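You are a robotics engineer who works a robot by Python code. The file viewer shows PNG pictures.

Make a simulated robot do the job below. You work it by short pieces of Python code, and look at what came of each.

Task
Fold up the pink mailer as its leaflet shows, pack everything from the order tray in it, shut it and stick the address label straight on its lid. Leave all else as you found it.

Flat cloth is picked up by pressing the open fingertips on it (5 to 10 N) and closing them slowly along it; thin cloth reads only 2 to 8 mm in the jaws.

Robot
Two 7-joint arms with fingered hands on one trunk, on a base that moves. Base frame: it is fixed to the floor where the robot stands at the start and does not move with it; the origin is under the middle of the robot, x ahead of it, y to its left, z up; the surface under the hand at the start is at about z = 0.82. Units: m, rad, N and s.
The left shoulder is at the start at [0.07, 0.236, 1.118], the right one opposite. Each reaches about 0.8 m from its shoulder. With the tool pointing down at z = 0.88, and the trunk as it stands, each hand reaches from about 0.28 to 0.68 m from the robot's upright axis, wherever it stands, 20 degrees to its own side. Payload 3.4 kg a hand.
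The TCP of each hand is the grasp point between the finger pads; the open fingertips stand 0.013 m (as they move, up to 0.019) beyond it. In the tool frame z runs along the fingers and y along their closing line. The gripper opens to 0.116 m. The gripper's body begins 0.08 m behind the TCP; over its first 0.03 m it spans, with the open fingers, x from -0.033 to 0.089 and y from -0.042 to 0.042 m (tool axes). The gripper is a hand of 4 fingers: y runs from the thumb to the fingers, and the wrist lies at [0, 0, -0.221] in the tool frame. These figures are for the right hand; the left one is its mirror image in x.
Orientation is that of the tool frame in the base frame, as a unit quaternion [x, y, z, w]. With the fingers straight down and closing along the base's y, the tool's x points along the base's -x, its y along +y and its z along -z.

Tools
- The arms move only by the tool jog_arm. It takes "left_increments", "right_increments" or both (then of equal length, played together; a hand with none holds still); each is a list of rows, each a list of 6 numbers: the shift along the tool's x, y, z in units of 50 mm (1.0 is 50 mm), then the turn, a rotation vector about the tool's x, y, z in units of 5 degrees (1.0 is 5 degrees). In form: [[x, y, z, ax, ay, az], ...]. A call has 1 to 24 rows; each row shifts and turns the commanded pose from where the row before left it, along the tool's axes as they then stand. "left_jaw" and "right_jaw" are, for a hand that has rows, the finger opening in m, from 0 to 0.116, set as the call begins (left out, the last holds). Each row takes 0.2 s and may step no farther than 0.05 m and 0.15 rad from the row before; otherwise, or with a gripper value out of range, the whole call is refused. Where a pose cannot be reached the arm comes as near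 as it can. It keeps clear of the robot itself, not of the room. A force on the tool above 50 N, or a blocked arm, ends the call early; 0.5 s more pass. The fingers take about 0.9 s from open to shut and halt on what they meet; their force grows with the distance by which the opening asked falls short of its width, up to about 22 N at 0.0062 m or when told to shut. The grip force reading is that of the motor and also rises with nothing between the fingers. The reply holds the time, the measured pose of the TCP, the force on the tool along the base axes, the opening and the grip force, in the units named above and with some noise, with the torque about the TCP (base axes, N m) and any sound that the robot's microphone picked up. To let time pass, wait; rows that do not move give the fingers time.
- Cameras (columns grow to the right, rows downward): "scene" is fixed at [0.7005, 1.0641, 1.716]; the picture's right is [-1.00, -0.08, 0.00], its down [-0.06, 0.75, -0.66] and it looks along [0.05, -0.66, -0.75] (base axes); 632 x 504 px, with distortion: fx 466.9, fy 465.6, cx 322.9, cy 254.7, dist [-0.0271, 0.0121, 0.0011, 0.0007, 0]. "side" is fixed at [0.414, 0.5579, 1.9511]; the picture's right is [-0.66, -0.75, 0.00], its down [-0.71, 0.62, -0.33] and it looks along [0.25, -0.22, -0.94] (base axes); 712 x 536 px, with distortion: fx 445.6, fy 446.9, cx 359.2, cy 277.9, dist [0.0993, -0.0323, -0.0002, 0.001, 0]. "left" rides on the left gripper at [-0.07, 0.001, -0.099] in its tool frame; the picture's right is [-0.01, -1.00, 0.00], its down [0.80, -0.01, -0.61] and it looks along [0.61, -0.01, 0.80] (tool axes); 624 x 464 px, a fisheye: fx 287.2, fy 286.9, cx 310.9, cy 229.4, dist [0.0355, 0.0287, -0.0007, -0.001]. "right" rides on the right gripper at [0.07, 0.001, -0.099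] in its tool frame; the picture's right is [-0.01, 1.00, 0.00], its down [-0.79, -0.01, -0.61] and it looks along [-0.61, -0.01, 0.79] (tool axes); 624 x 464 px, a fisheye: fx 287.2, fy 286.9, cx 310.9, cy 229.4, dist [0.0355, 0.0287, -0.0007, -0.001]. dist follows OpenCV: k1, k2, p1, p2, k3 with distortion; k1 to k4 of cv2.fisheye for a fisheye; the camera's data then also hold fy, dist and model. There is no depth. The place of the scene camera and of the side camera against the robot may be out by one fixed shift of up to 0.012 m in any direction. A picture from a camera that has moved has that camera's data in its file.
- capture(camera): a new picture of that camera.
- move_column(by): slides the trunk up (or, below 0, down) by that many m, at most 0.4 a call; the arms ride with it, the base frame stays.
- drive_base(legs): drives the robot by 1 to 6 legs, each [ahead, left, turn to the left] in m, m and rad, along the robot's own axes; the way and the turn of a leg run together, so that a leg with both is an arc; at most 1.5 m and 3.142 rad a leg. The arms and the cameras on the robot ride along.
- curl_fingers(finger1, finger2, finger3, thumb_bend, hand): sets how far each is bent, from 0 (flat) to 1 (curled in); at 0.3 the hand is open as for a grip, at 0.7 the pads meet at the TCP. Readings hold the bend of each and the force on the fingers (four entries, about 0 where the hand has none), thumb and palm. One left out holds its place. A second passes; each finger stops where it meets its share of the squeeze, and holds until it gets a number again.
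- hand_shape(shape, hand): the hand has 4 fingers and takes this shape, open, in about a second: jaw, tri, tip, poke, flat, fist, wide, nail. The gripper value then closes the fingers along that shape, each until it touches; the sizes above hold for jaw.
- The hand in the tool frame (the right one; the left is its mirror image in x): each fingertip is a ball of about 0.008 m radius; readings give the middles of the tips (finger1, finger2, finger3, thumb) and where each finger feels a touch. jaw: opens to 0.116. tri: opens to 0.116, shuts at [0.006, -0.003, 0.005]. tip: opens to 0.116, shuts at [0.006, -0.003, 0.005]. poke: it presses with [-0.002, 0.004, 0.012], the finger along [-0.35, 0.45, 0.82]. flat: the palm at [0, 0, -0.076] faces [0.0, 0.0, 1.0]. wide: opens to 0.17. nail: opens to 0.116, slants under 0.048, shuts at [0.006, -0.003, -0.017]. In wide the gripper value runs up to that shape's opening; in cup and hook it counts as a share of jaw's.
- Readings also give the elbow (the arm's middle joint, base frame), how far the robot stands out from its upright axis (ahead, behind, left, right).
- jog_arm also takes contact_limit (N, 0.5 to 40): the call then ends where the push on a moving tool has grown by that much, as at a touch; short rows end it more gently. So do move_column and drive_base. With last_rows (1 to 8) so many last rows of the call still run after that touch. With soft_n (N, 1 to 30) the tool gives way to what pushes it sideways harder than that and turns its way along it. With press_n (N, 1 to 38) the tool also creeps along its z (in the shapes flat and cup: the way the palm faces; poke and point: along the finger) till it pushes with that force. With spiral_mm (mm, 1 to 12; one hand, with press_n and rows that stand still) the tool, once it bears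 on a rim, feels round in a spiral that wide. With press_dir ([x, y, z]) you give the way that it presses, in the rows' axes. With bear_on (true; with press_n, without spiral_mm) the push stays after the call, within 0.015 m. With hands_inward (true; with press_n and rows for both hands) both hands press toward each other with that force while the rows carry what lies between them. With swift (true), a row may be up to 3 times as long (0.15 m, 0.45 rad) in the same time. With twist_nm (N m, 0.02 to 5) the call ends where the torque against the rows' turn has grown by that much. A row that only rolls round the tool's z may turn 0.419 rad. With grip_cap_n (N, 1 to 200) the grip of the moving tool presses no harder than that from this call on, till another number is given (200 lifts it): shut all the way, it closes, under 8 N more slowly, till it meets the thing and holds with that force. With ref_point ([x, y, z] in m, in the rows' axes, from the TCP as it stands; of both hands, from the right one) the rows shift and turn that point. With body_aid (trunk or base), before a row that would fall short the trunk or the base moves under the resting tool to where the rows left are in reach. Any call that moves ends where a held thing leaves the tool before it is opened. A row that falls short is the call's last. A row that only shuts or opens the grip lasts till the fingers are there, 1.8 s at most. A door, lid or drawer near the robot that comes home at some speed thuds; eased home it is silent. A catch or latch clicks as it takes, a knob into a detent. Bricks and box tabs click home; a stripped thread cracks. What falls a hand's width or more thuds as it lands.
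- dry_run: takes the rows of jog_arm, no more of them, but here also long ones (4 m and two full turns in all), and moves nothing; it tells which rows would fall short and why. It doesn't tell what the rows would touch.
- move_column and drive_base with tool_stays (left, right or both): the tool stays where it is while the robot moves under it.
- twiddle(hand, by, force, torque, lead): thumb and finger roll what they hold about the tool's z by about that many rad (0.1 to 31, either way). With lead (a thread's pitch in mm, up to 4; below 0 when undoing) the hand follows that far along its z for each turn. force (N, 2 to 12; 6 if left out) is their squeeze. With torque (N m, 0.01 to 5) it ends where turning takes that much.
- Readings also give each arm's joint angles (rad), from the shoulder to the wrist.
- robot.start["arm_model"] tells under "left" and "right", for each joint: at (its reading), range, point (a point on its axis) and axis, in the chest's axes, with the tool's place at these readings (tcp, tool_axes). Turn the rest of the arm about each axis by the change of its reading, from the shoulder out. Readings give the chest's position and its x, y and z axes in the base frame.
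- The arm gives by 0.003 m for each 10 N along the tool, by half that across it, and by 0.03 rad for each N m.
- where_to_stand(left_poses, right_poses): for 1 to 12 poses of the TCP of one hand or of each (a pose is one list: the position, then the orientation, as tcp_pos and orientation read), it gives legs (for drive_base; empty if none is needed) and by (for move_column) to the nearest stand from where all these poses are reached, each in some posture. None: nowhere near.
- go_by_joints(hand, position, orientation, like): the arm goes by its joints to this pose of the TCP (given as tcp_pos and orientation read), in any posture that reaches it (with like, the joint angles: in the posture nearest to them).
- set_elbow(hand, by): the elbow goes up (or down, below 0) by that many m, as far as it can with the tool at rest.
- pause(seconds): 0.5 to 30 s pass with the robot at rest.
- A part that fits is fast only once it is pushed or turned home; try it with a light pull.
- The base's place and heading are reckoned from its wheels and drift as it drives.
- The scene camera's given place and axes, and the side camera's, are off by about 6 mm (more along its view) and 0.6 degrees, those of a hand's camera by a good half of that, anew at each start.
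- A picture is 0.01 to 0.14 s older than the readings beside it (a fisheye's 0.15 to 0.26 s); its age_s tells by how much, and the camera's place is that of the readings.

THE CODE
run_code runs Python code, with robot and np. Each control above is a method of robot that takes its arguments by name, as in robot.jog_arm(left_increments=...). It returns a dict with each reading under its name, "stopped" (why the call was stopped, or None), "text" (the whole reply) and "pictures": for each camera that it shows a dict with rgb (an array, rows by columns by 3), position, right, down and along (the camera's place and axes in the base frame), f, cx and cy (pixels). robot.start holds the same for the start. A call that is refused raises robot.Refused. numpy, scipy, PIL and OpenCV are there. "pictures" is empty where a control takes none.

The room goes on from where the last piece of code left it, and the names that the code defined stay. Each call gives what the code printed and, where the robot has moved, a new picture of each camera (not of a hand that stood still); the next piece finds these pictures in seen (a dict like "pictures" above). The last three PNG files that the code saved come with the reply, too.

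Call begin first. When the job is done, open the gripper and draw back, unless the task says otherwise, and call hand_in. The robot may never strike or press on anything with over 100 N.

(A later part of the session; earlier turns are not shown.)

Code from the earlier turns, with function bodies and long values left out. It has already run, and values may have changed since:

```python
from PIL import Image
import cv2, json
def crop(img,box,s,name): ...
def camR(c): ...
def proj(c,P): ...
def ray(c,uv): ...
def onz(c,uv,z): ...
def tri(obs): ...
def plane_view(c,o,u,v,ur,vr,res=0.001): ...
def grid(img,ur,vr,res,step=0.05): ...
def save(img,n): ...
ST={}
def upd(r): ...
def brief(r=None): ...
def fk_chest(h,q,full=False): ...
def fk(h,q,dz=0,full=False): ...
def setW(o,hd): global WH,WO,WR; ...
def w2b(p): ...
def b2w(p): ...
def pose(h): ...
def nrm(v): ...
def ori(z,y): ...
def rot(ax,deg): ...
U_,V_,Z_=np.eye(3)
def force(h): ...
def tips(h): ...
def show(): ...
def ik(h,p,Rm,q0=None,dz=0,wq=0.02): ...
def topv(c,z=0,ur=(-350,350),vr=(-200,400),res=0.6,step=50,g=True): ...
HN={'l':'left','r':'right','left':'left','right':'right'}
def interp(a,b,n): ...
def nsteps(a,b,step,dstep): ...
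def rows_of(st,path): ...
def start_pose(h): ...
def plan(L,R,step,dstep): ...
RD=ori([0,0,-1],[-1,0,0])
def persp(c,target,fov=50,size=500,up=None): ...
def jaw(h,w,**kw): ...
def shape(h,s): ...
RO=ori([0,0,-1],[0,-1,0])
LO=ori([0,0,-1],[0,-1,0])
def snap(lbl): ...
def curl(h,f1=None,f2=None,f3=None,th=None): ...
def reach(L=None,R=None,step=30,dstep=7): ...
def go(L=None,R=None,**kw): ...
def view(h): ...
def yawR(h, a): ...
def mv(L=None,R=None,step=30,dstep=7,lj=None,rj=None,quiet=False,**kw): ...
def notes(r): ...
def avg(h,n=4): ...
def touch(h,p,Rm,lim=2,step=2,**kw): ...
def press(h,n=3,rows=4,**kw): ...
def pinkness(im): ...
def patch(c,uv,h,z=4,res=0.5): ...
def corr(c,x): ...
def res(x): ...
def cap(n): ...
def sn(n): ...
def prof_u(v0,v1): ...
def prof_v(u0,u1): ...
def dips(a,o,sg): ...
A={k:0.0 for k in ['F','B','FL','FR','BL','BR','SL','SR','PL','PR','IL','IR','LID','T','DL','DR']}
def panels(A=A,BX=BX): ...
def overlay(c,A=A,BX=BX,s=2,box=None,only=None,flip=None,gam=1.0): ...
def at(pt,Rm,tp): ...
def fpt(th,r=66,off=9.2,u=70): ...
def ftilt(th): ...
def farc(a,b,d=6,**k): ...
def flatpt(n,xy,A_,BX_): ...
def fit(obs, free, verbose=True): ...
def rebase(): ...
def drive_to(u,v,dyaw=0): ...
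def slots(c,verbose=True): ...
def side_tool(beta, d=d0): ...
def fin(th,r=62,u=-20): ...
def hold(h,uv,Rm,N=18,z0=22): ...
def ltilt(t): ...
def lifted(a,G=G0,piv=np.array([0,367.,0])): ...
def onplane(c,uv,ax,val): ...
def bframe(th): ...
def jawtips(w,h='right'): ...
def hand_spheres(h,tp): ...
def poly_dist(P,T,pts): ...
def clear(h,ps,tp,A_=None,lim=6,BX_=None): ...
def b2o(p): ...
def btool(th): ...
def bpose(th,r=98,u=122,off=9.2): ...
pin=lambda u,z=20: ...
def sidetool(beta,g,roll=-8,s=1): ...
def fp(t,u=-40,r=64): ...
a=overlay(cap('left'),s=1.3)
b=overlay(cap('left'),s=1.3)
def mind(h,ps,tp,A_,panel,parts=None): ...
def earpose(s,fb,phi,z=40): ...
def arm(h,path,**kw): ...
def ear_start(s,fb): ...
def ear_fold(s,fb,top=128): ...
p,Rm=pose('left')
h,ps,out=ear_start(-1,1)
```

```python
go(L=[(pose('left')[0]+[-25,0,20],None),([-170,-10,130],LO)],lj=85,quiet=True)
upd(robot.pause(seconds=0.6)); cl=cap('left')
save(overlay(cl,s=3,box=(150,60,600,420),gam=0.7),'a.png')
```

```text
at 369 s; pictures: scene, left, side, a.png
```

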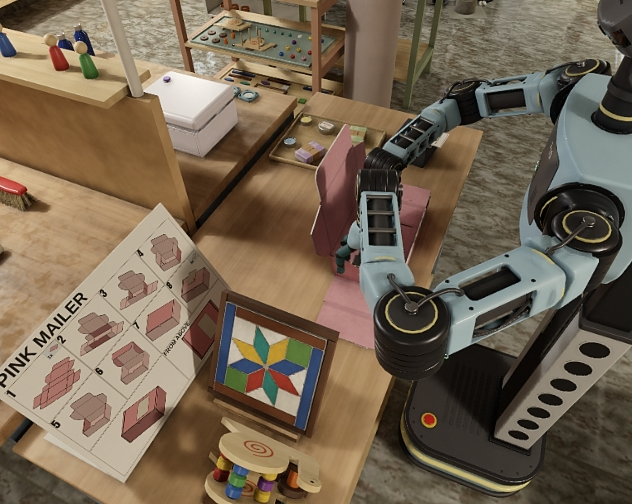

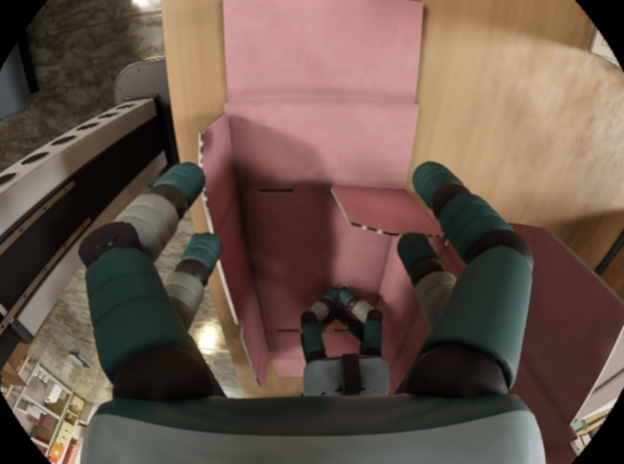

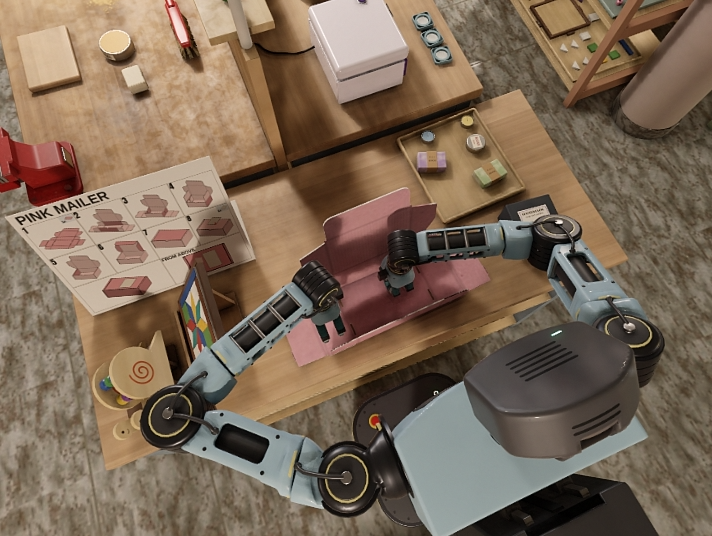

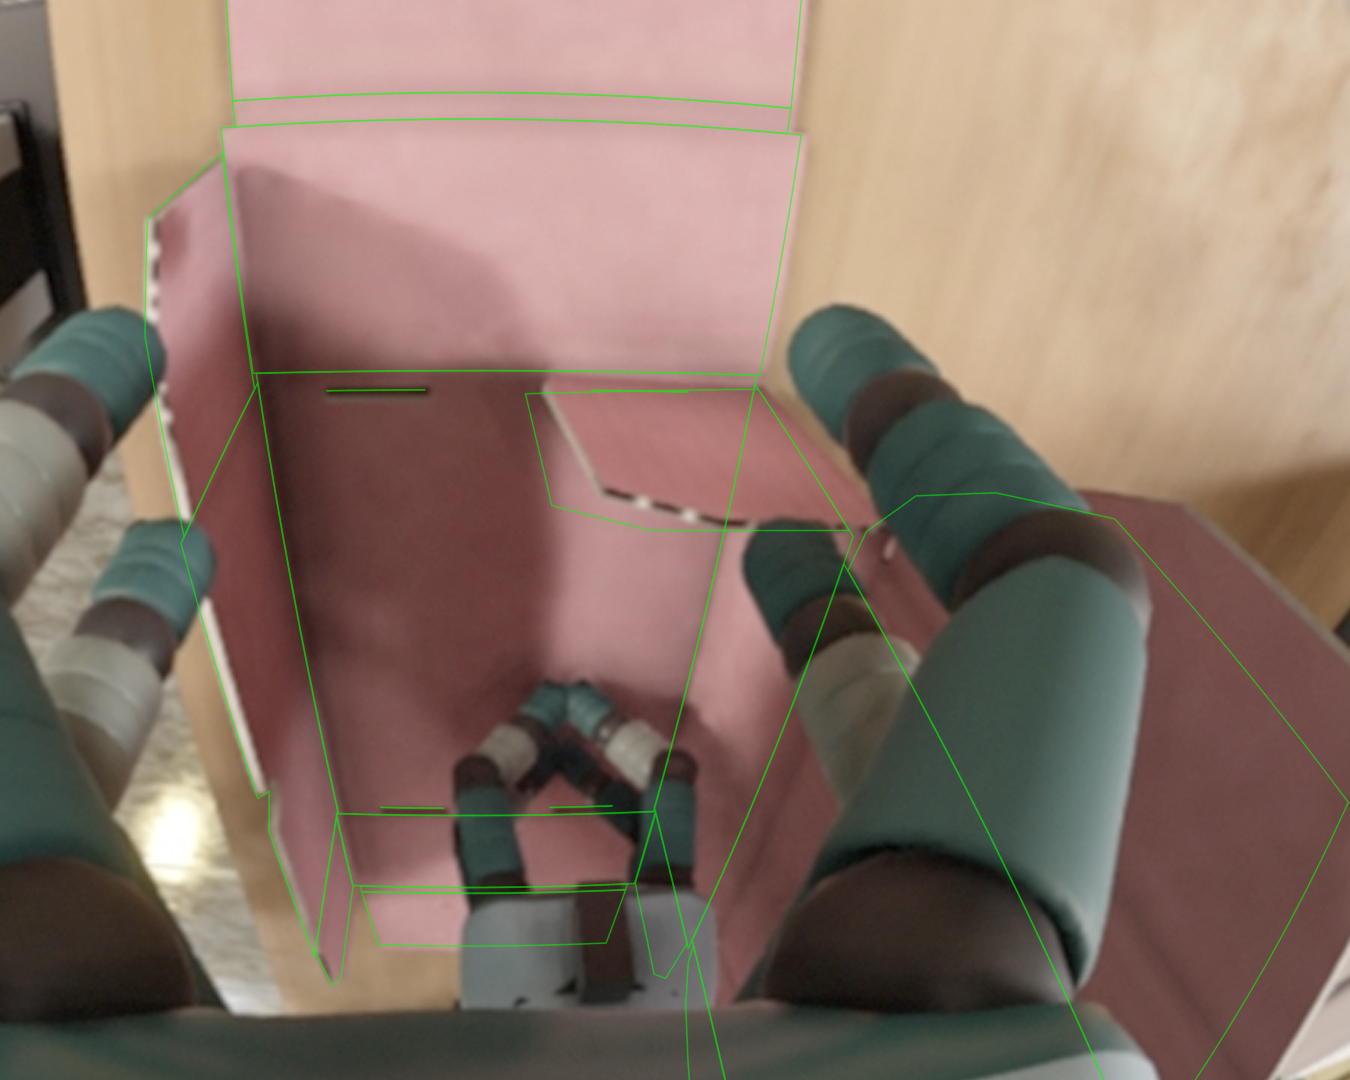

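```python
def zp(x,y,s=3,box=(150,60)): return ((x+0.5)/s-0.5+box[0],(y+0.5)/s-0.5+box[1])
fit([(cl,'BL',(-186.5,79),zp(545,388)),(cl,'BL',(-186.5,133),zp(600,490)),(cl,'B',(-114.7,150.4),zp(888,540)),(cl,'DL',(-172,217),zp(1185,505)),(cl,'F',(-10,-152.5),zp(262,795))],['B','BL','LID','F'])
h,ps,out=ear_start(-1,-1)
go(L=[([-200,-120,120],LO),(ps[0]+[0,-6,60],ps[1]),(ps[0]+[0,-3,0],ps[1])],step=14)
ear_fold(-1,-1,top=130)
```

```text
{'B': 77.8, 'BL': 82.3, 'LID': 2.1, 'F': 89.1} res [2.7 1.7 2.7 1.3 1.1]
{} {}
DRY: left hand would fall short: row 4, 5, 6 (row 4: joint 4 at its end (1 is at the shoulder); short by 0.025 m and 0.0 rad; the last pose is in reach with the trunk moved by 0.05 m; with body_aid the robot looks for a place from which the rows are in reach)
left fingertips at the last pose, as now bent (base frame): [[0.474, 0.53, 0.862], [0.463, 0.494, 0.862], [0.559, 0.465, 0.862], [0.57, 0.502, 0.862]]
Traceback (most recent call last):
  File "code46", line 5, in <module>
    go(L=[([-200,-120,120],LO),(ps[0]+[0,-6,60],ps[1]),(ps[0]+[0,-3,0],ps[1])],step=14)
    ~~^^^^^^^^^^^^^^^^^^^^^^^^^^^^^^^^^^^^^^^^^^^^^^^^^^^^^^^^^^^^^^^^^^^^^^^^^^^^^^^^^
  File "code13", line 10, in go
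    if not reach(L,R): raise RuntimeError('not in reach')
                       ^^^^^^^^^^^^^^^^^^^^^^^^^^^^^^^^^^
RuntimeError: not in reach
at 369 s; pictures: scene, side
```

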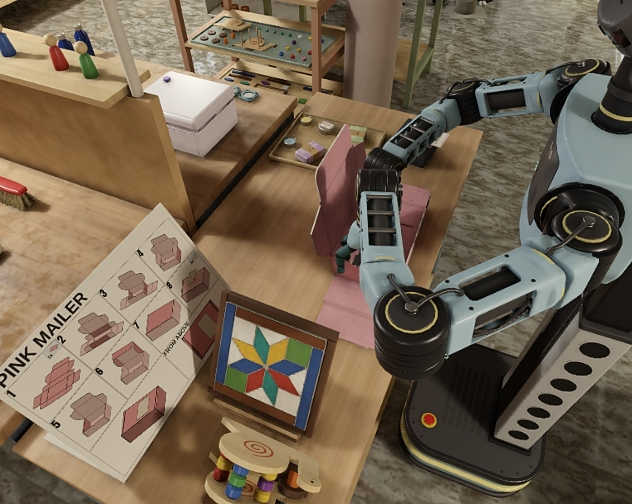

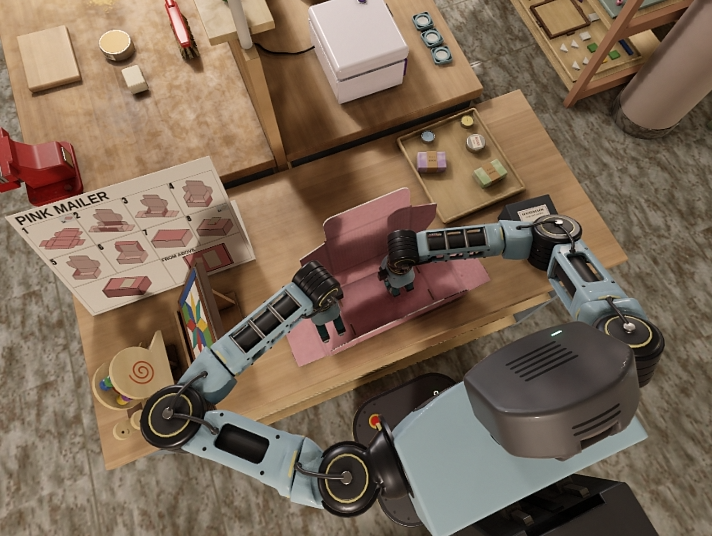

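```python
def unhold(h,dz=12):
    p,Rm=pose(HN[h]); arm(h,[(p+[0,0,dz+5],Rm)],quiet=True,step=10)
unhold('r')
r=upd(robot.move_column(by=0.08,tool_stays='both')); print(notes(r))
hold('r',(40,26),RO,N=15)
h,ps,out=ear_start(-1,-1)
go(L=[([-200,-100,120],LO),(ps[0]+[0,-3,45],ps[1]),(ps[0]+[0,-3,0],ps[1])],step=14)
ear_fold(-1,-1,top=130)
```

```text
[]
  press>> [] [38.  26.8 14.3] [ 1.5 -2.5 15.3] [0.0, 0.1, 0.1, 0.0, 0.0, 0.0]
{} {}
  l p [-190.  -155.5   46.1] err [ 0.5 -1.5  1.1] 0.4deg F [ 0.   0.2 -0.6] w 84.4 ff [0.0, 0.0, 0.1, 0.0, 0.0, 0.0] q [ 1.09  1.08 -1.99  2.39 -2.39  1.22  1.54]
  l p [-107.2  -77.9   45.1] err [-1.3  2.   0.1] 0.3deg F [-1.1 -0.  -0.1] w 84.2 ff [0.0, 0.0, 1.1, 0.0, 0.0, 0.0] q [ 1.12  0.69 -1.83  2.06 -2.17  1.28  1.53]
at 389 s; pictures: scene, right, left, side, a.png
```

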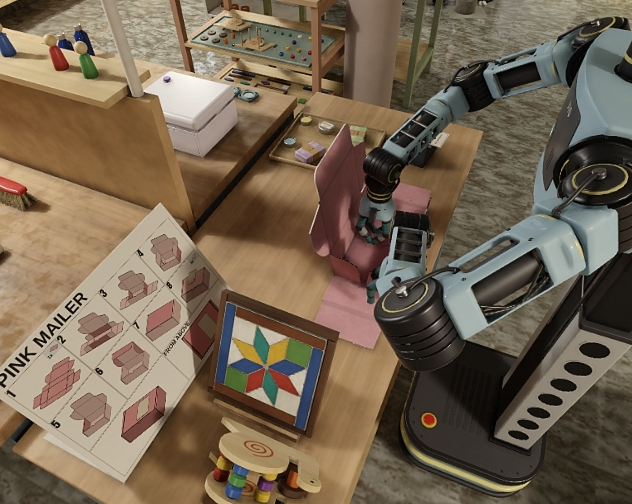

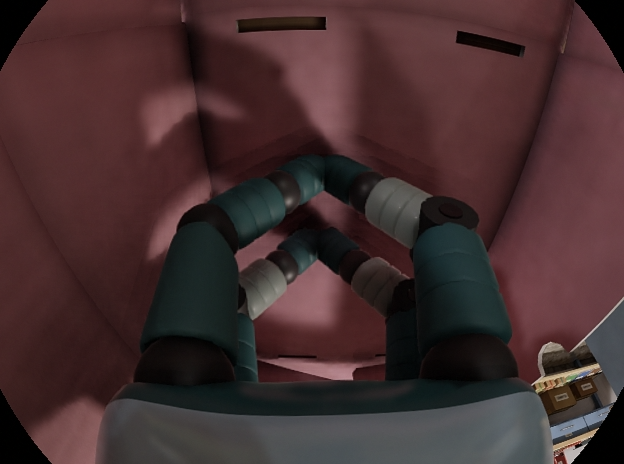

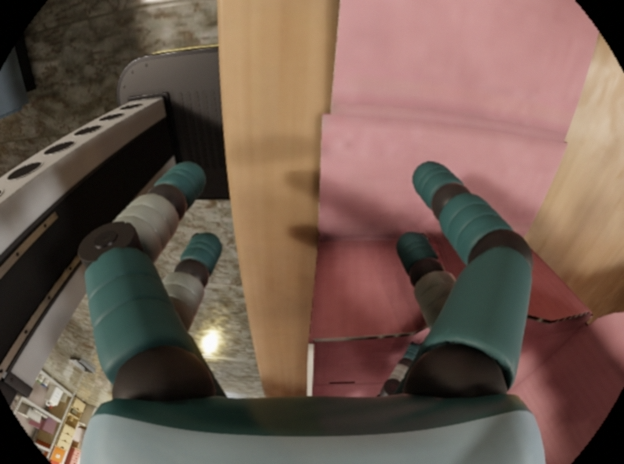

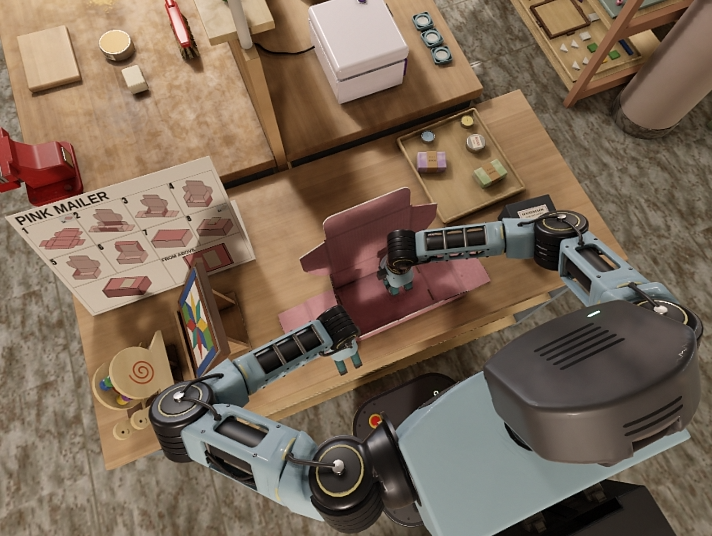

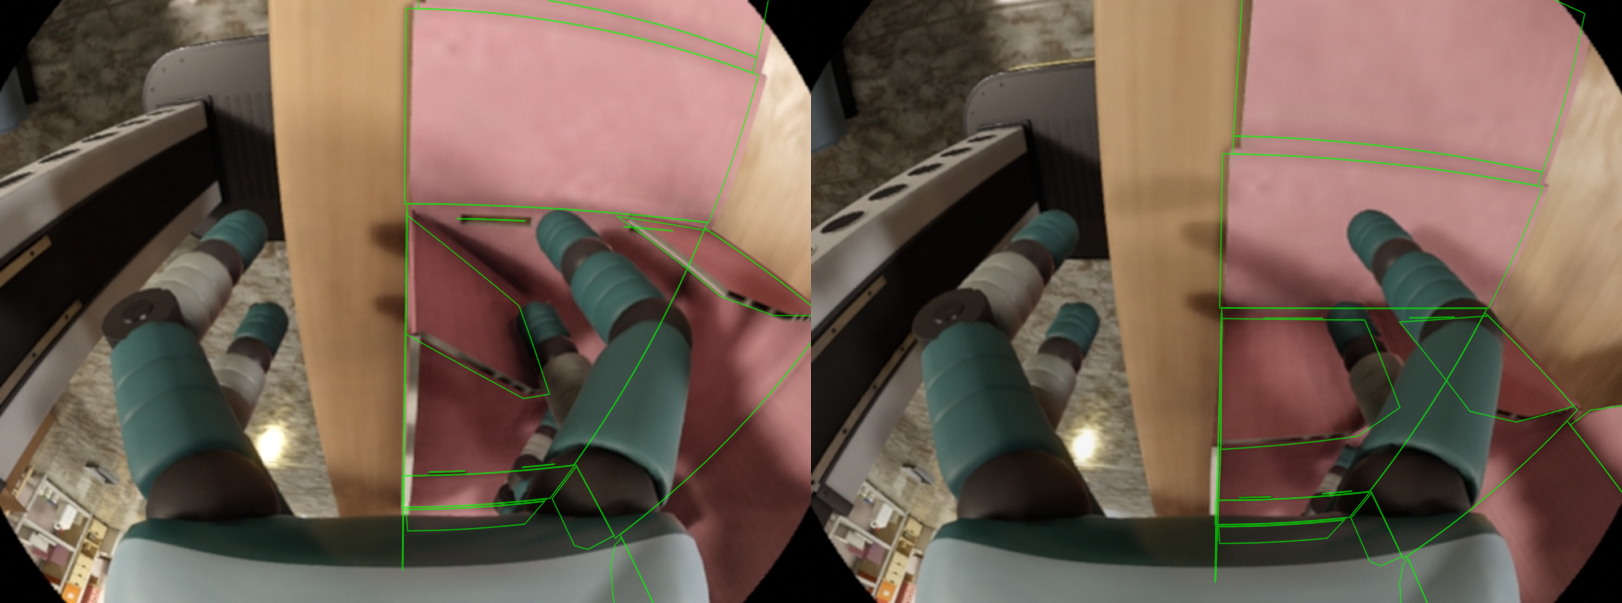

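```python
A['FL']=88; A['F']=88
p,Rm=pose('left'); go(L=[(p+[-10,0,80],Rm),([-150,-30,135],LO)],R=[(pose('right')[0]+[0,0,30],RO),([50,15,125],RO),([150,-20,135],RO)],quiet=True)
upd(robot.pause(seconds=0.5)); cl,cr=cap('left'),cap('right'); fit(slots(cl)+slots(cr),['u','v','yaw']); rebase()
go(L=[([-45,20,120],LO),([-40,26,80],LO)],R=[([225,10,120],RO)],lj=0,rj=40,quiet=True); jaw('l',0)
hold('l',(-40,26),LO,N=15)
h,ps,out=ear_start(1,1)
go(R=[(out[0]+[0,-10,50],out[1]),out,ps],step=12)
```

```text
slot 1 -40 [111.5 -41.8] 8.8 32.8
slot 1 40 [112.5  41.6] 6.0 31.2
slot -1 -40 [-111.8  -36.6] 6.4 32.0
slot -1 40 [-111.4   43.2] 7.2 32.8
slot 1 40 [110.6  41.2] 5.2 31.2
{'u': -1.1, 'v': 2.0, 'yaw': -0.6} res [1.9 1.3 0.2 0.4 0.8]
  press>> [] [-40.3  25.4  13.6] [-1.4  0.1 14.7] [0.0, 0.0, 0.1, 0.0, 0.1, 0.1]
{} {}
  r p [190.9  79.   35.2] err [ 0.4  2.3 -0.6] 0.6deg F [-0.3 -0.5 -0.3] w 39.8 ff [0.1, 0.0, 0.1, 0.0, 0.0, 0.0] q [ 0.88  0.86 -1.4   1.69 -2.13  1.01  0.9 ]
at 404 s; pictures: scene, right, left, side
```

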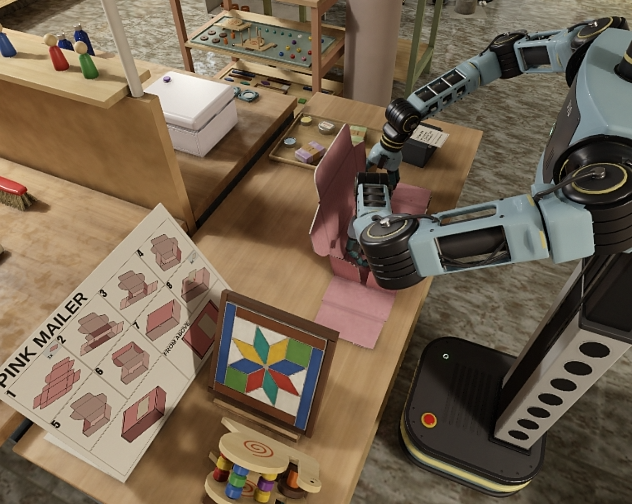

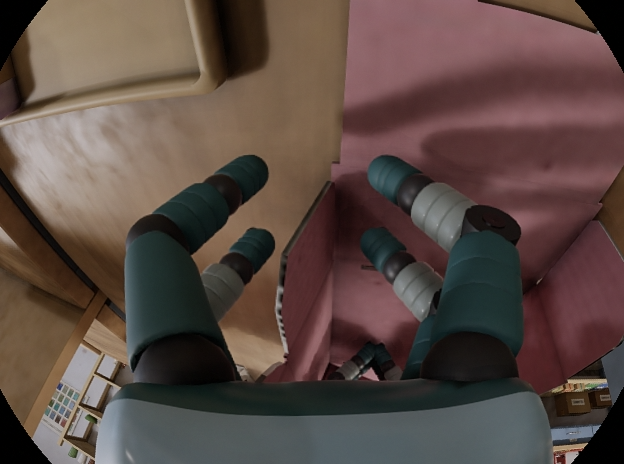

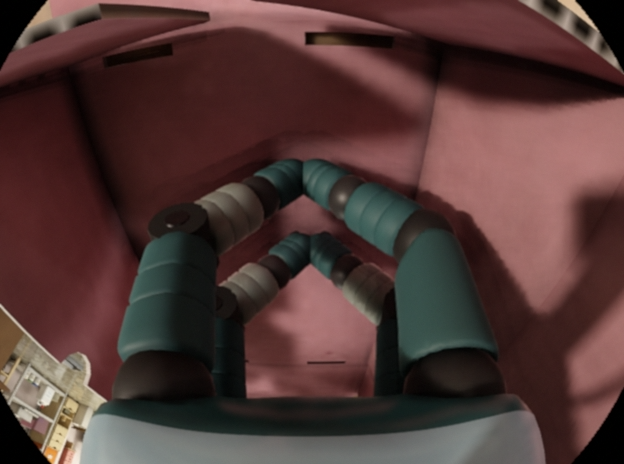

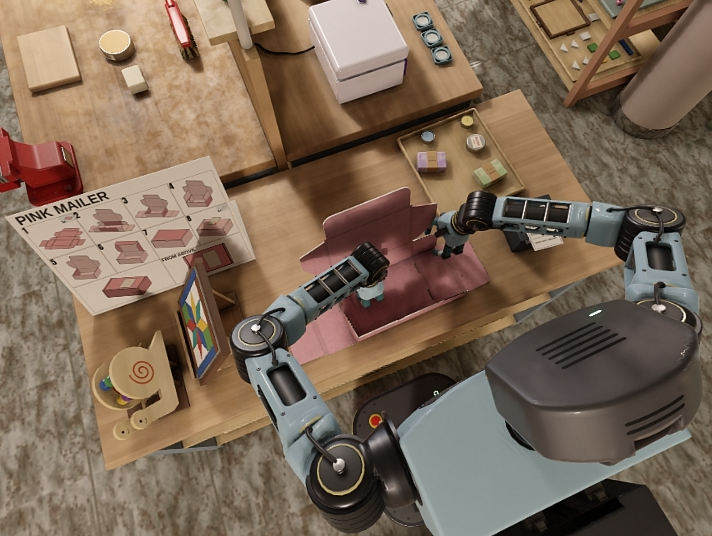

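```python
A['B']=84
ear_fold(1,1,top=129)
a=np.array(Image.open('a.png'))
go(R=[(pose('right')[0]+[25,0,20],None),([175,-10,130],RO)],rj=85,quiet=True)
h,ps,out=ear_start(1,-1)
go(R=[([200,-100,120],RO),(ps[0]+[0,-3,45],ps[1]),(ps[0]+[0,-3,0],ps[1])],step=14)
ear_fold(1,-1,top=128)
p,Rm=pose('right'); go(R=[(p+[10,0,80],Rm),([170,-10,135],RO)],quiet=True)
upd(robot.pause(seconds=0.5)); cr=cap('right'); save(overlay(cr,s=3,box=(24,60,474,420),gam=0.7),'a.png')
```

```text
r p [115.2  -3.2  47.1] err [ 0.6 -1.4  2.1] 0.6deg F [ 0.9 -0.   0.2] w 39.3 ff [0.0, 0.0, 1.0, 0.0, 0.0, 0.0] q [ 0.91  0.65 -1.46  1.8  -2.14  1.4   1.16]
{} {}
  r p [ 191.6 -155.8   45.5] err [ 1.3 -0.7  0.5] 0.6deg F [-0.  -0.2  0.1] w 84.8 ff [0.0, 0.0, 0.0, 0.0, 0.1, 0.0] q [ 0.74  1.12 -1.61  2.36 -2.39  1.31  1.35]
  r p [106.8 -79.3  46.7] err [-0.9  0.4  1.7] 0.2deg F [1.2 0.7 0.7] w 85.8 ff [0.0, 0.0, 1.1, 0.0, 0.1, 0.0] q [ 0.85  0.72 -1.54  2.06 -2.27  1.44  1.37]
at 429 s; pictures: scene, right, side, a.png
```

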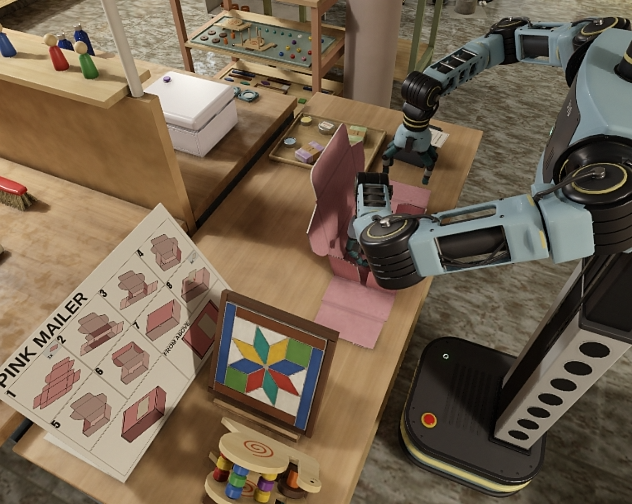

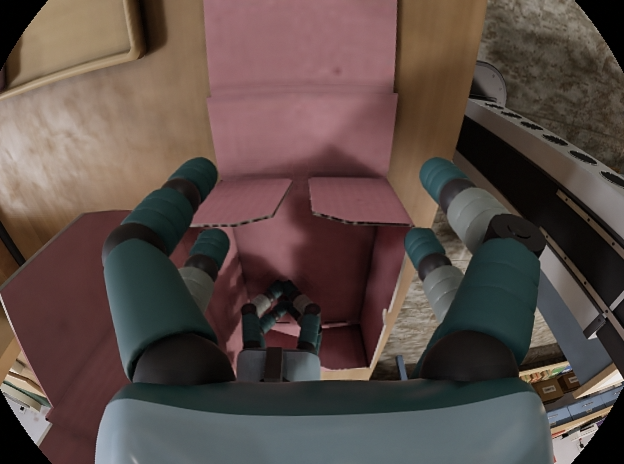

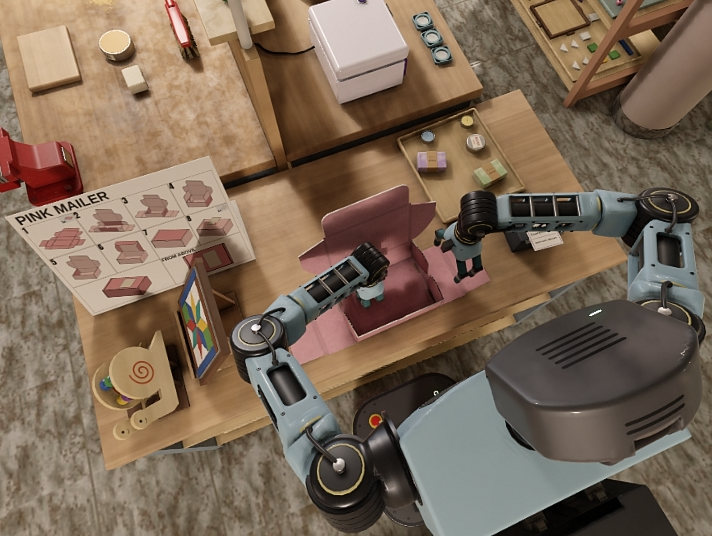

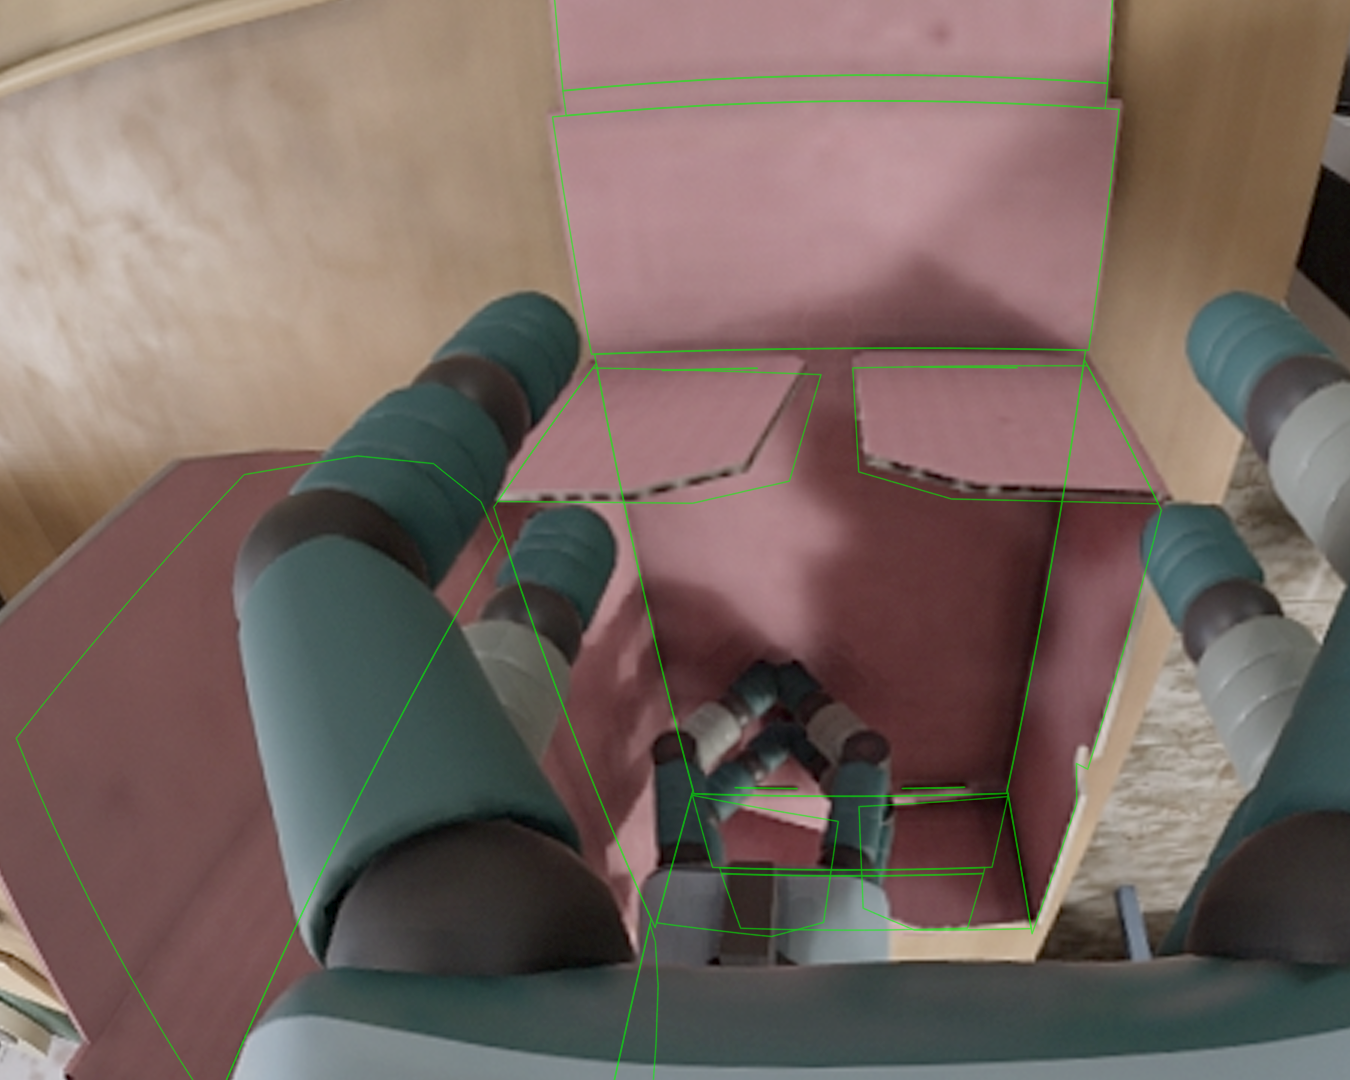

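```python
bx=(24,60)
fit([(cr,'BR',(186.5,79),zp(803,365,3,bx)),(cr,'BR',(186.5,133),zp(747,468,3,bx)),(cr,'DR',(172,217),zp(178,462,3,bx)),(cr,'FR',(186.5,-80),zp(855,357,3,bx)),(cr,'FR',(186.5,-134),zp(866,460,3,bx)),(cr,'F',(114.7,-152.5),zp(1165,495,3,bx)),
     (cr,'SR',(192.5,77),zp(550,112,3,bx)),(cr,'SR',(192.5,-77),zp(1120,101,3,bx))],['B','BR','LID','F','FR','u','v'])
a=cap('right'); upd(robot.pause(seconds=20)); b=cap('right')
d=np.abs(a['rgb'].astype(int)-b['rgb']).sum(2); save(np.hstack([b['rgb'],np.dstack([np.clip(d*3,0,255).astype(np.uint8)]*3)]),'a.png')
```

```text
{'B': 76.9, 'BR': 84.8, 'LID': 4.5, 'F': 86.5, 'FR': 87.9, 'u': 2.0, 'v': 0.4} res [2.1 0.6 1.1 1.2 1.  2.6 0.8 0.7]
at 449 s; pictures: scene, side, a.png
```

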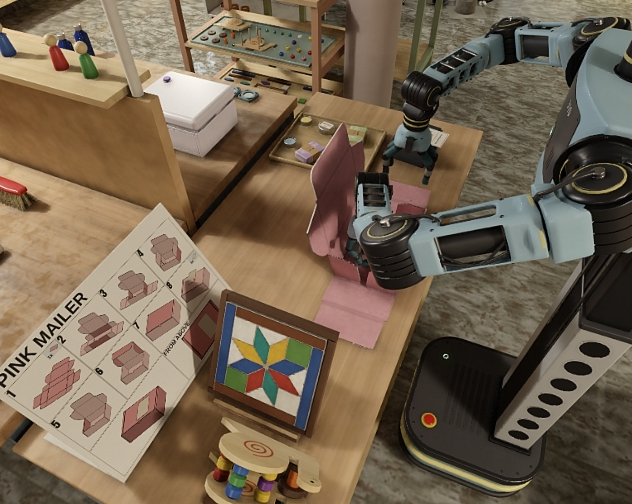

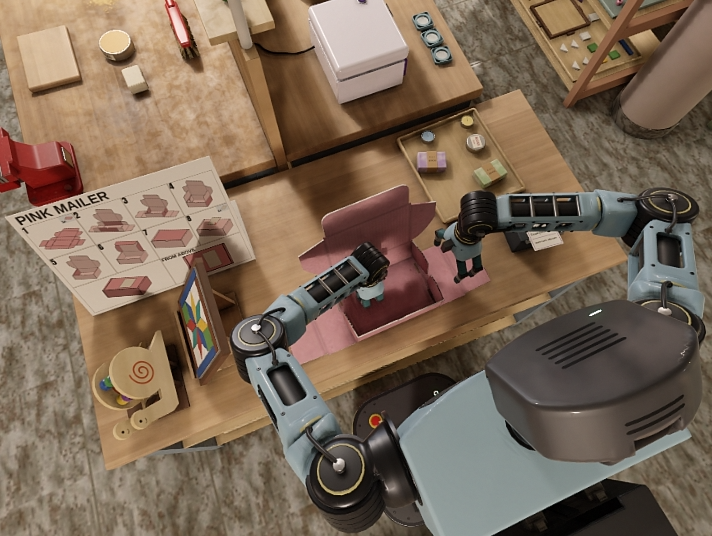

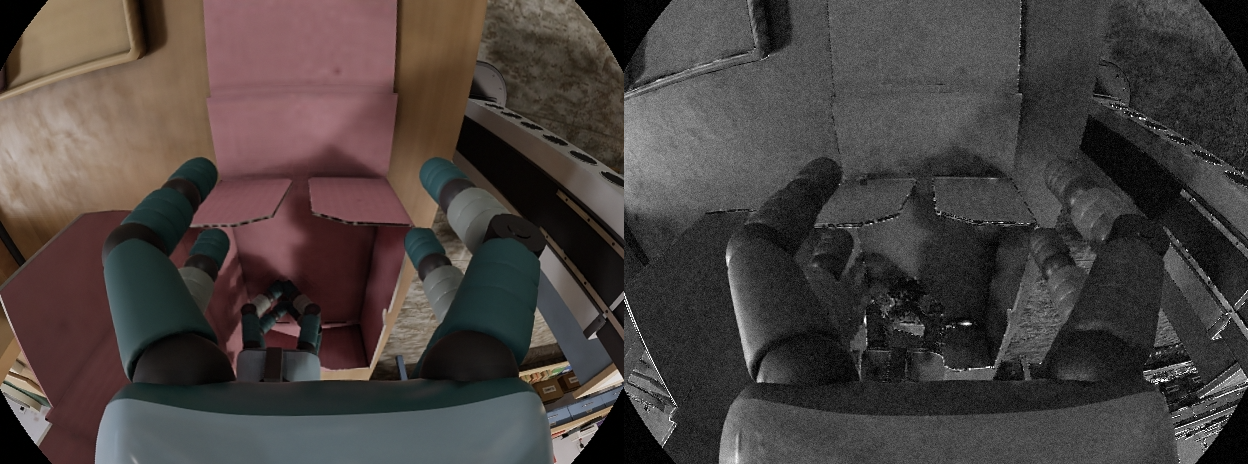

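```python
rebase()
go(R=[([220,-10,130],yawR('right',45)),([255,0,100],RD)],quiet=True)
shape('r','nail'); jaw('r',44); jaw('r',44)
curl('r',f1=0.15,f2=0.15); upd(robot.pause(seconds=1))
tp=np.array(ST['right_fingertips'])*1000; print(tp.round(1),ST['right_bend'])
Rn=rot(V_,12)@RD; tn=(tp[2]+tp[3])/2
pn=at([272+15,0,16],Rn,tn); print(clear('r',pn,tp,lim=25))
go(R=[at([272+15,0,50],Rn,tn),pn],step=10)
press('r',2,6,press_dir=[float(x) for x in Rn.T@-Z_]); print(tips('right').round(1))
cr=cap('right'); save(overlay(cr,s=2,gam=0.8),'a.png')
```

```text
[[ 19.1  42.5   1.3]
 [-19.6  41.7   1.5]
 [-18.7 -28.1 -13.5]
 [ 18.7 -27.3 -15.3]] [0.47, 0.47, 0.59, 0.48]
{'f1tip-SR': 18, 'f1dist-SR': 24, 'f2tip-SR': 18, 'f2dist-SR': 24, 'f1tip-PR': 12, 'f1dist-PR': 20, 'f2tip-PR': 12, 'f2dist-PR': 20, 'f1tip-IR': 5, 'f1dist-IR': 16, 'f2tip-IR': 5, 'f2dist-IR': 16, 'f3tip-IR': 12, 'f3dist-IR': 23, 'thtip-IR': 13, 'thdist-IR': 24, 'f1tip-table': 7, 'f1dist-table': 19, 'f2tip-table': 7, 'f2dist-table': 18, 'f3tip-table': 7, 'f3dist-table': 13, 'thtip-table': 9, 'thdist-table': 15, 'f3prox-disp': 22, 'thprox-disp': 21}
  r p [256.    2.2   7.3] err [-0.9  2.2 -0.4] 0.3deg F [ 0.6 -0.3  0.5] w 90.5 ff [0.0, 0.0, 0.1, 0.0, 0.0, 0.0] q [ 0.67  1.05 -1.26  1.72 -1.9   1.03  2.19]
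  press>> [] [256.5   0.5   3.4] [0.3 0.1 0.5] [0.0, 0.0, 0.0, 0.0, 0.1, 0.1]
[[178.5 -18.6  21.9]
 [178.2  19.7  21.9]
 [286.9  19.1  10.7]
 [286.3 -18.3  12.6]]
at 462 s; pictures: scene, right, side, a.png
```

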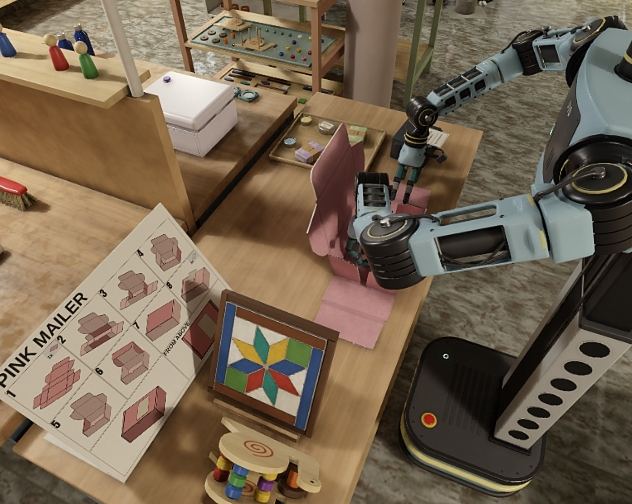

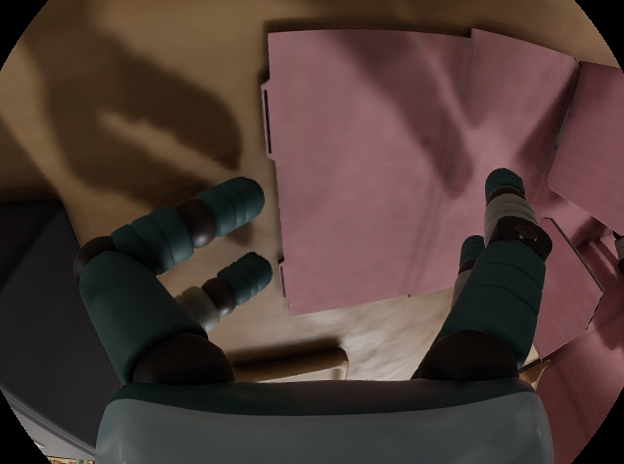

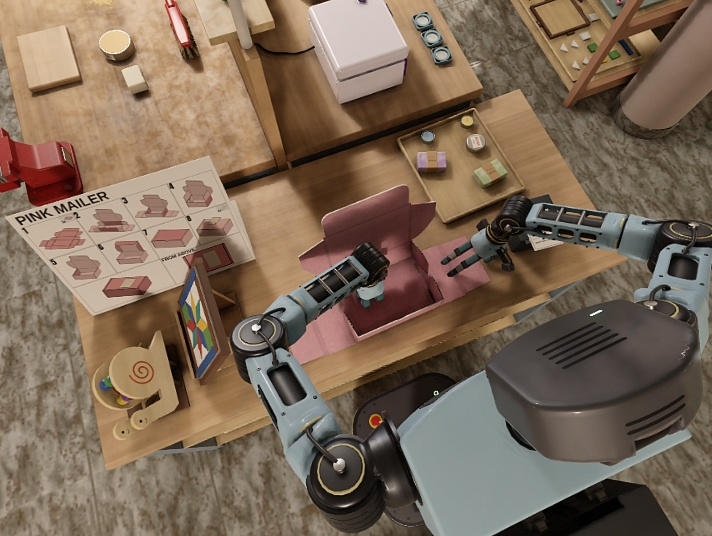

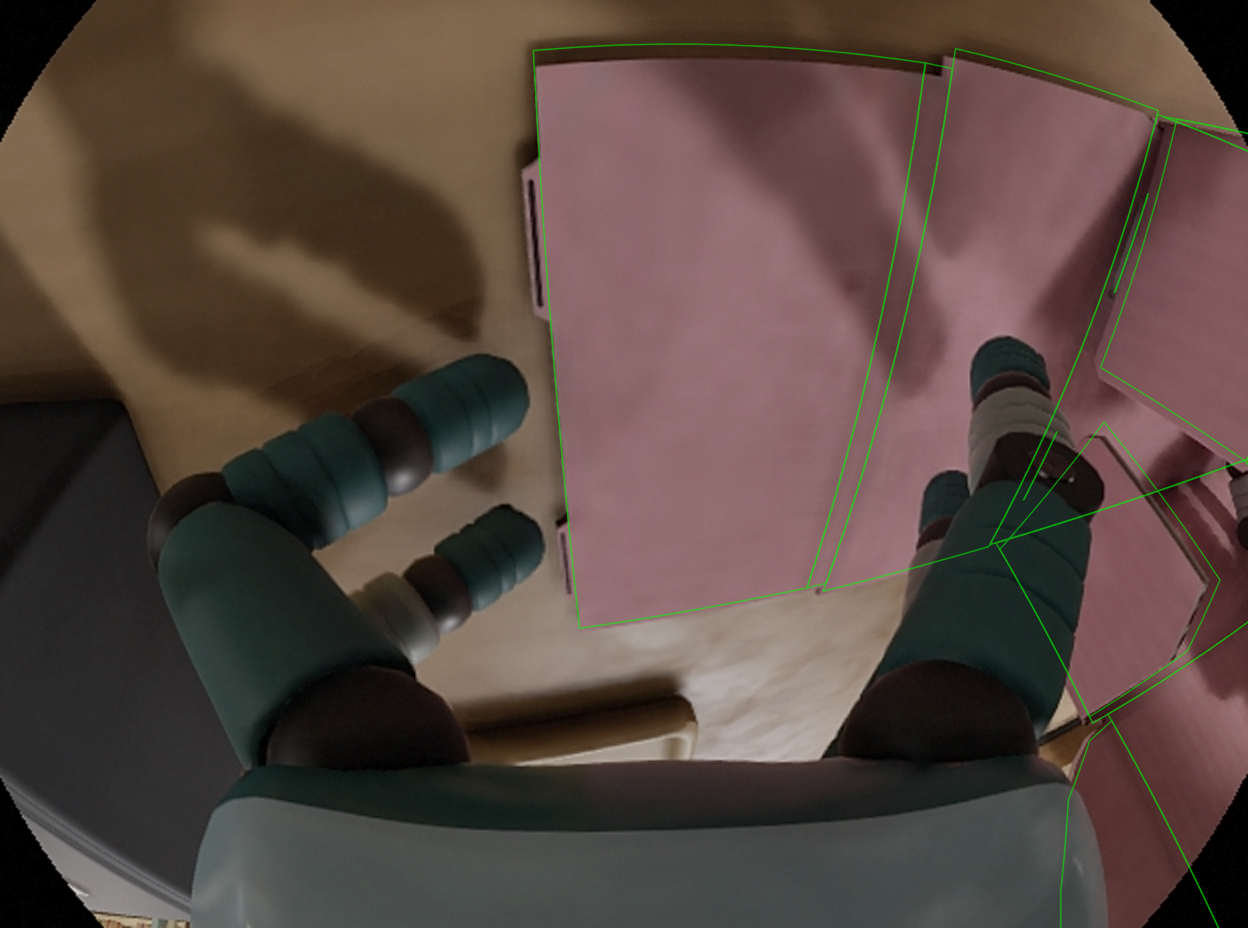

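```python
pd=[float(x) for x in Rn.T@-Z_]
press('r',2.5,10,press_dir=pd); print(tips('right')[2:].round(1))
for i in range(4):
    p,Rm=pose('right')
    mv(R=[(p+[-3,0,0],Rm)],step=1,press_n=2.5,press_dir=pd,quiet=True); print(tips('right')[2:].round(1).tolist(),force('right').round(1),ST['right_finger forces'],force('left').round(1))
    if force('right')[0]>3.5: break
a=cap('right')['rgb'][100:340,130:400]
p,Rm=pose('right'); mv(R=[(p+[-1,0,14],Rm)],step=3)
upd(robot.pause(seconds=0.5)); b=cap('right')['rgb'][100:340,130:400]
save(cv2.resize(np.hstack([a,b]),None,fx=2.5,fy=2.5,interpolation=cv2.INTER_CUBIC),'a.png')
```

```text
press>> [] [255.9   0.1  -2.5] [0.5 0.5 2.4] [0.0, 0.0, 2.3, 0.1, 0.5, 0.0]
[[285.5  19.8   6.9]
 [285.7 -18.7   6.8]]
[[284.1, 19.6, 8.1], [284.3, -18.9, 8.0]] [2.1 1.1 3.7] [0.1, 0.1, 2.7, 0.1, 1.0, 0.0] [-2.1 -0.7 14.5]
[[281.6, 19.7, 7.4], [281.8, -18.8, 7.4]] [ 0.6 -0.   1.3] [0.1, 0.0, 1.4, 0.1, 0.1, 0.0] [-1.1 -0.9 13.9]
[[278.7, 20.2, 6.7], [278.8, -18.3, 6.7]] [0.3 0.3 2.2] [0.1, 0.1, 2.2, 0.0, 0.7, 0.0] [-1.5 -0.7 14.7]
  >> stopped in row 3 (right hand): the held thing left the tool; the commanded pose is now the measured one
STOP stopped in row 3 (right hand): the held thing left the tool; the commanded pose is now the measured one
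[[278.5, 19.2, 6.3], [277.0, -18.6, 7.4]] [1.3 0.9 2.6] [0.0, 0.0, 1.4, 0.0, 1.1, 0.0] [-1.  -1.2 14.2]
  >> stopped in row 3 (right hand): the held thing left the tool; the commanded pose is now the measured one
STOP stopped in row 3 (right hand): the held thing left the tool; the commanded pose is now the measured one
  r p [248.3   0.6   1.2] err [  2.1   0.4 -11. ] 0.2deg F [-0.8 -0.8  0.4] w 93.2 ff [0.1, 0.0, 0.0, 0.0, 0.0, 0.0] q [ 0.66  1.03 -1.26  1.71 -1.92  1.03  2.21]
at 470 s; pictures: scene, right, side, a.png
```

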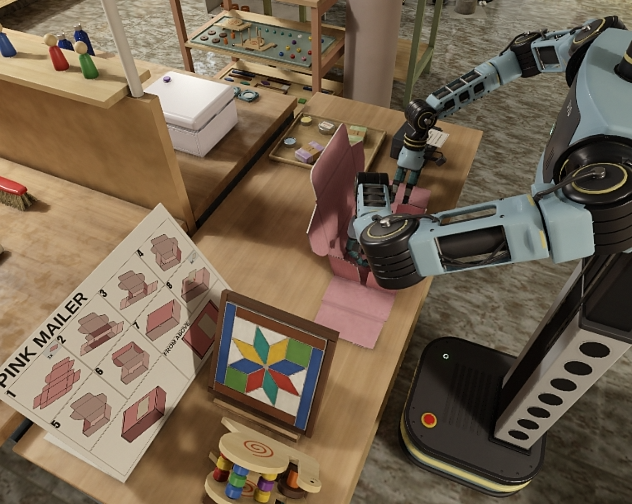

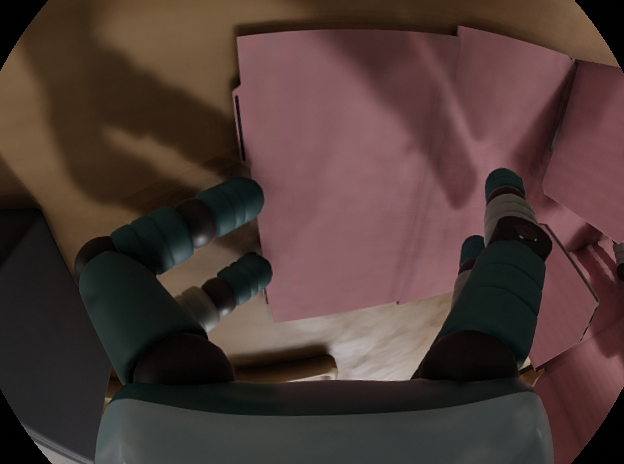

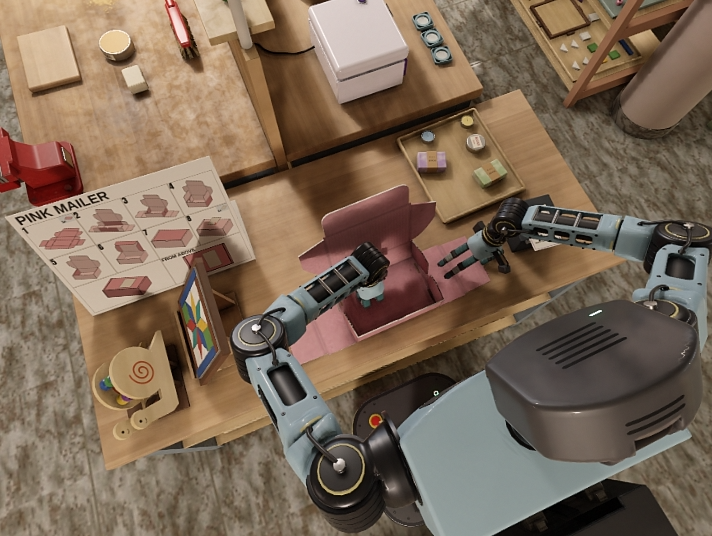

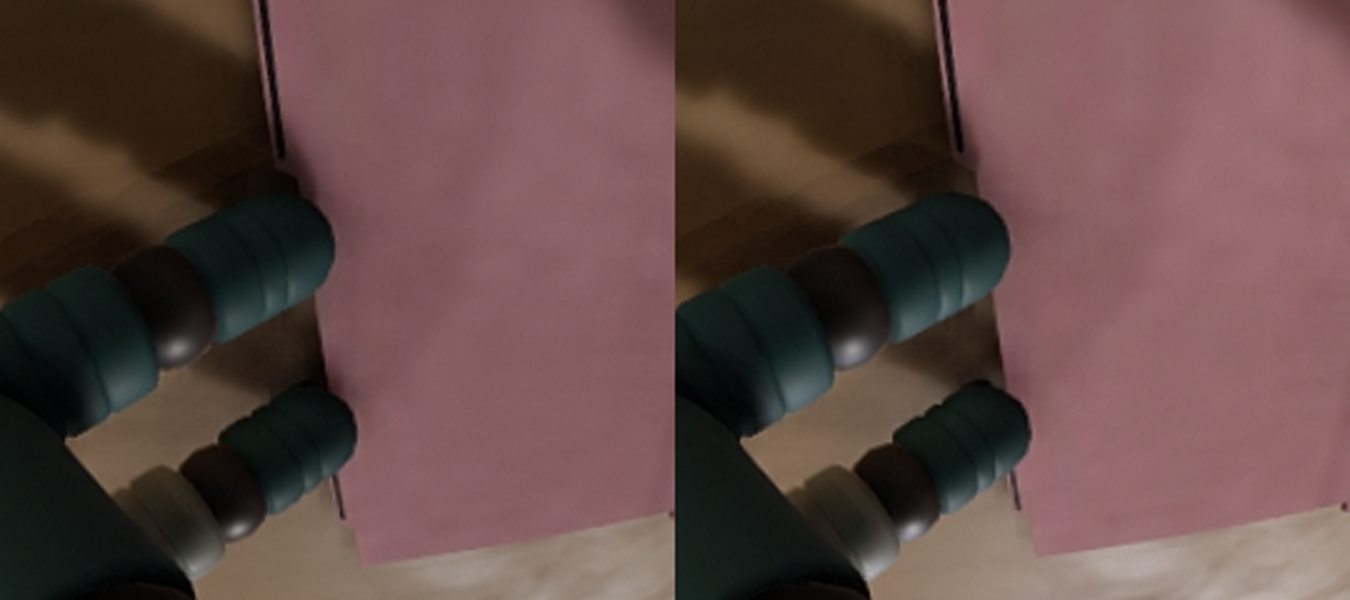

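```python
press('r',3,10,press_dir=pd); print(tips('right')[2:].round(1))
for i in range(6):
    p,Rm=pose('right')
    mv(R=[(p+[-2,0,0],Rm)],step=1,quiet=True); print(tips('right')[2:].round(1).tolist(),force('right').round(1),ST['right_finger forces'],force('left').round(1))
    if force('right')[0]>4: break
a=cap('right')['rgb'][100:340,130:400]
save(cv2.resize(a,None,fx=2.5,fy=2.5,interpolation=cv2.INTER_CUBIC),'a.png')
```

```text
press>> [] [248.5   0.6  -1.9] [0.9 0.4 3.3] [0.0, 0.1, 2.4, 0.0, 1.1, 0.0]
[[278.7  19.3   7. ]
 [278.3 -18.3   7.5]]
[[277.8, 19.8, 8.0], [277.3, -17.8, 8.4]] [3.6 0.4 4.6] [0.0, 0.0, 2.9, 0.0, 2.5, 0.1] [-1.9 -1.1 14.1]
[[277.0, 18.4, 6.9], [276.5, -19.2, 7.3]] [5.  0.1 5.2] [0.0, 0.0, 3.6, 0.0, 3.7, 0.1] [-2.4 -0.2 14.4]
at 474 s; pictures: scene, side, a.png
```

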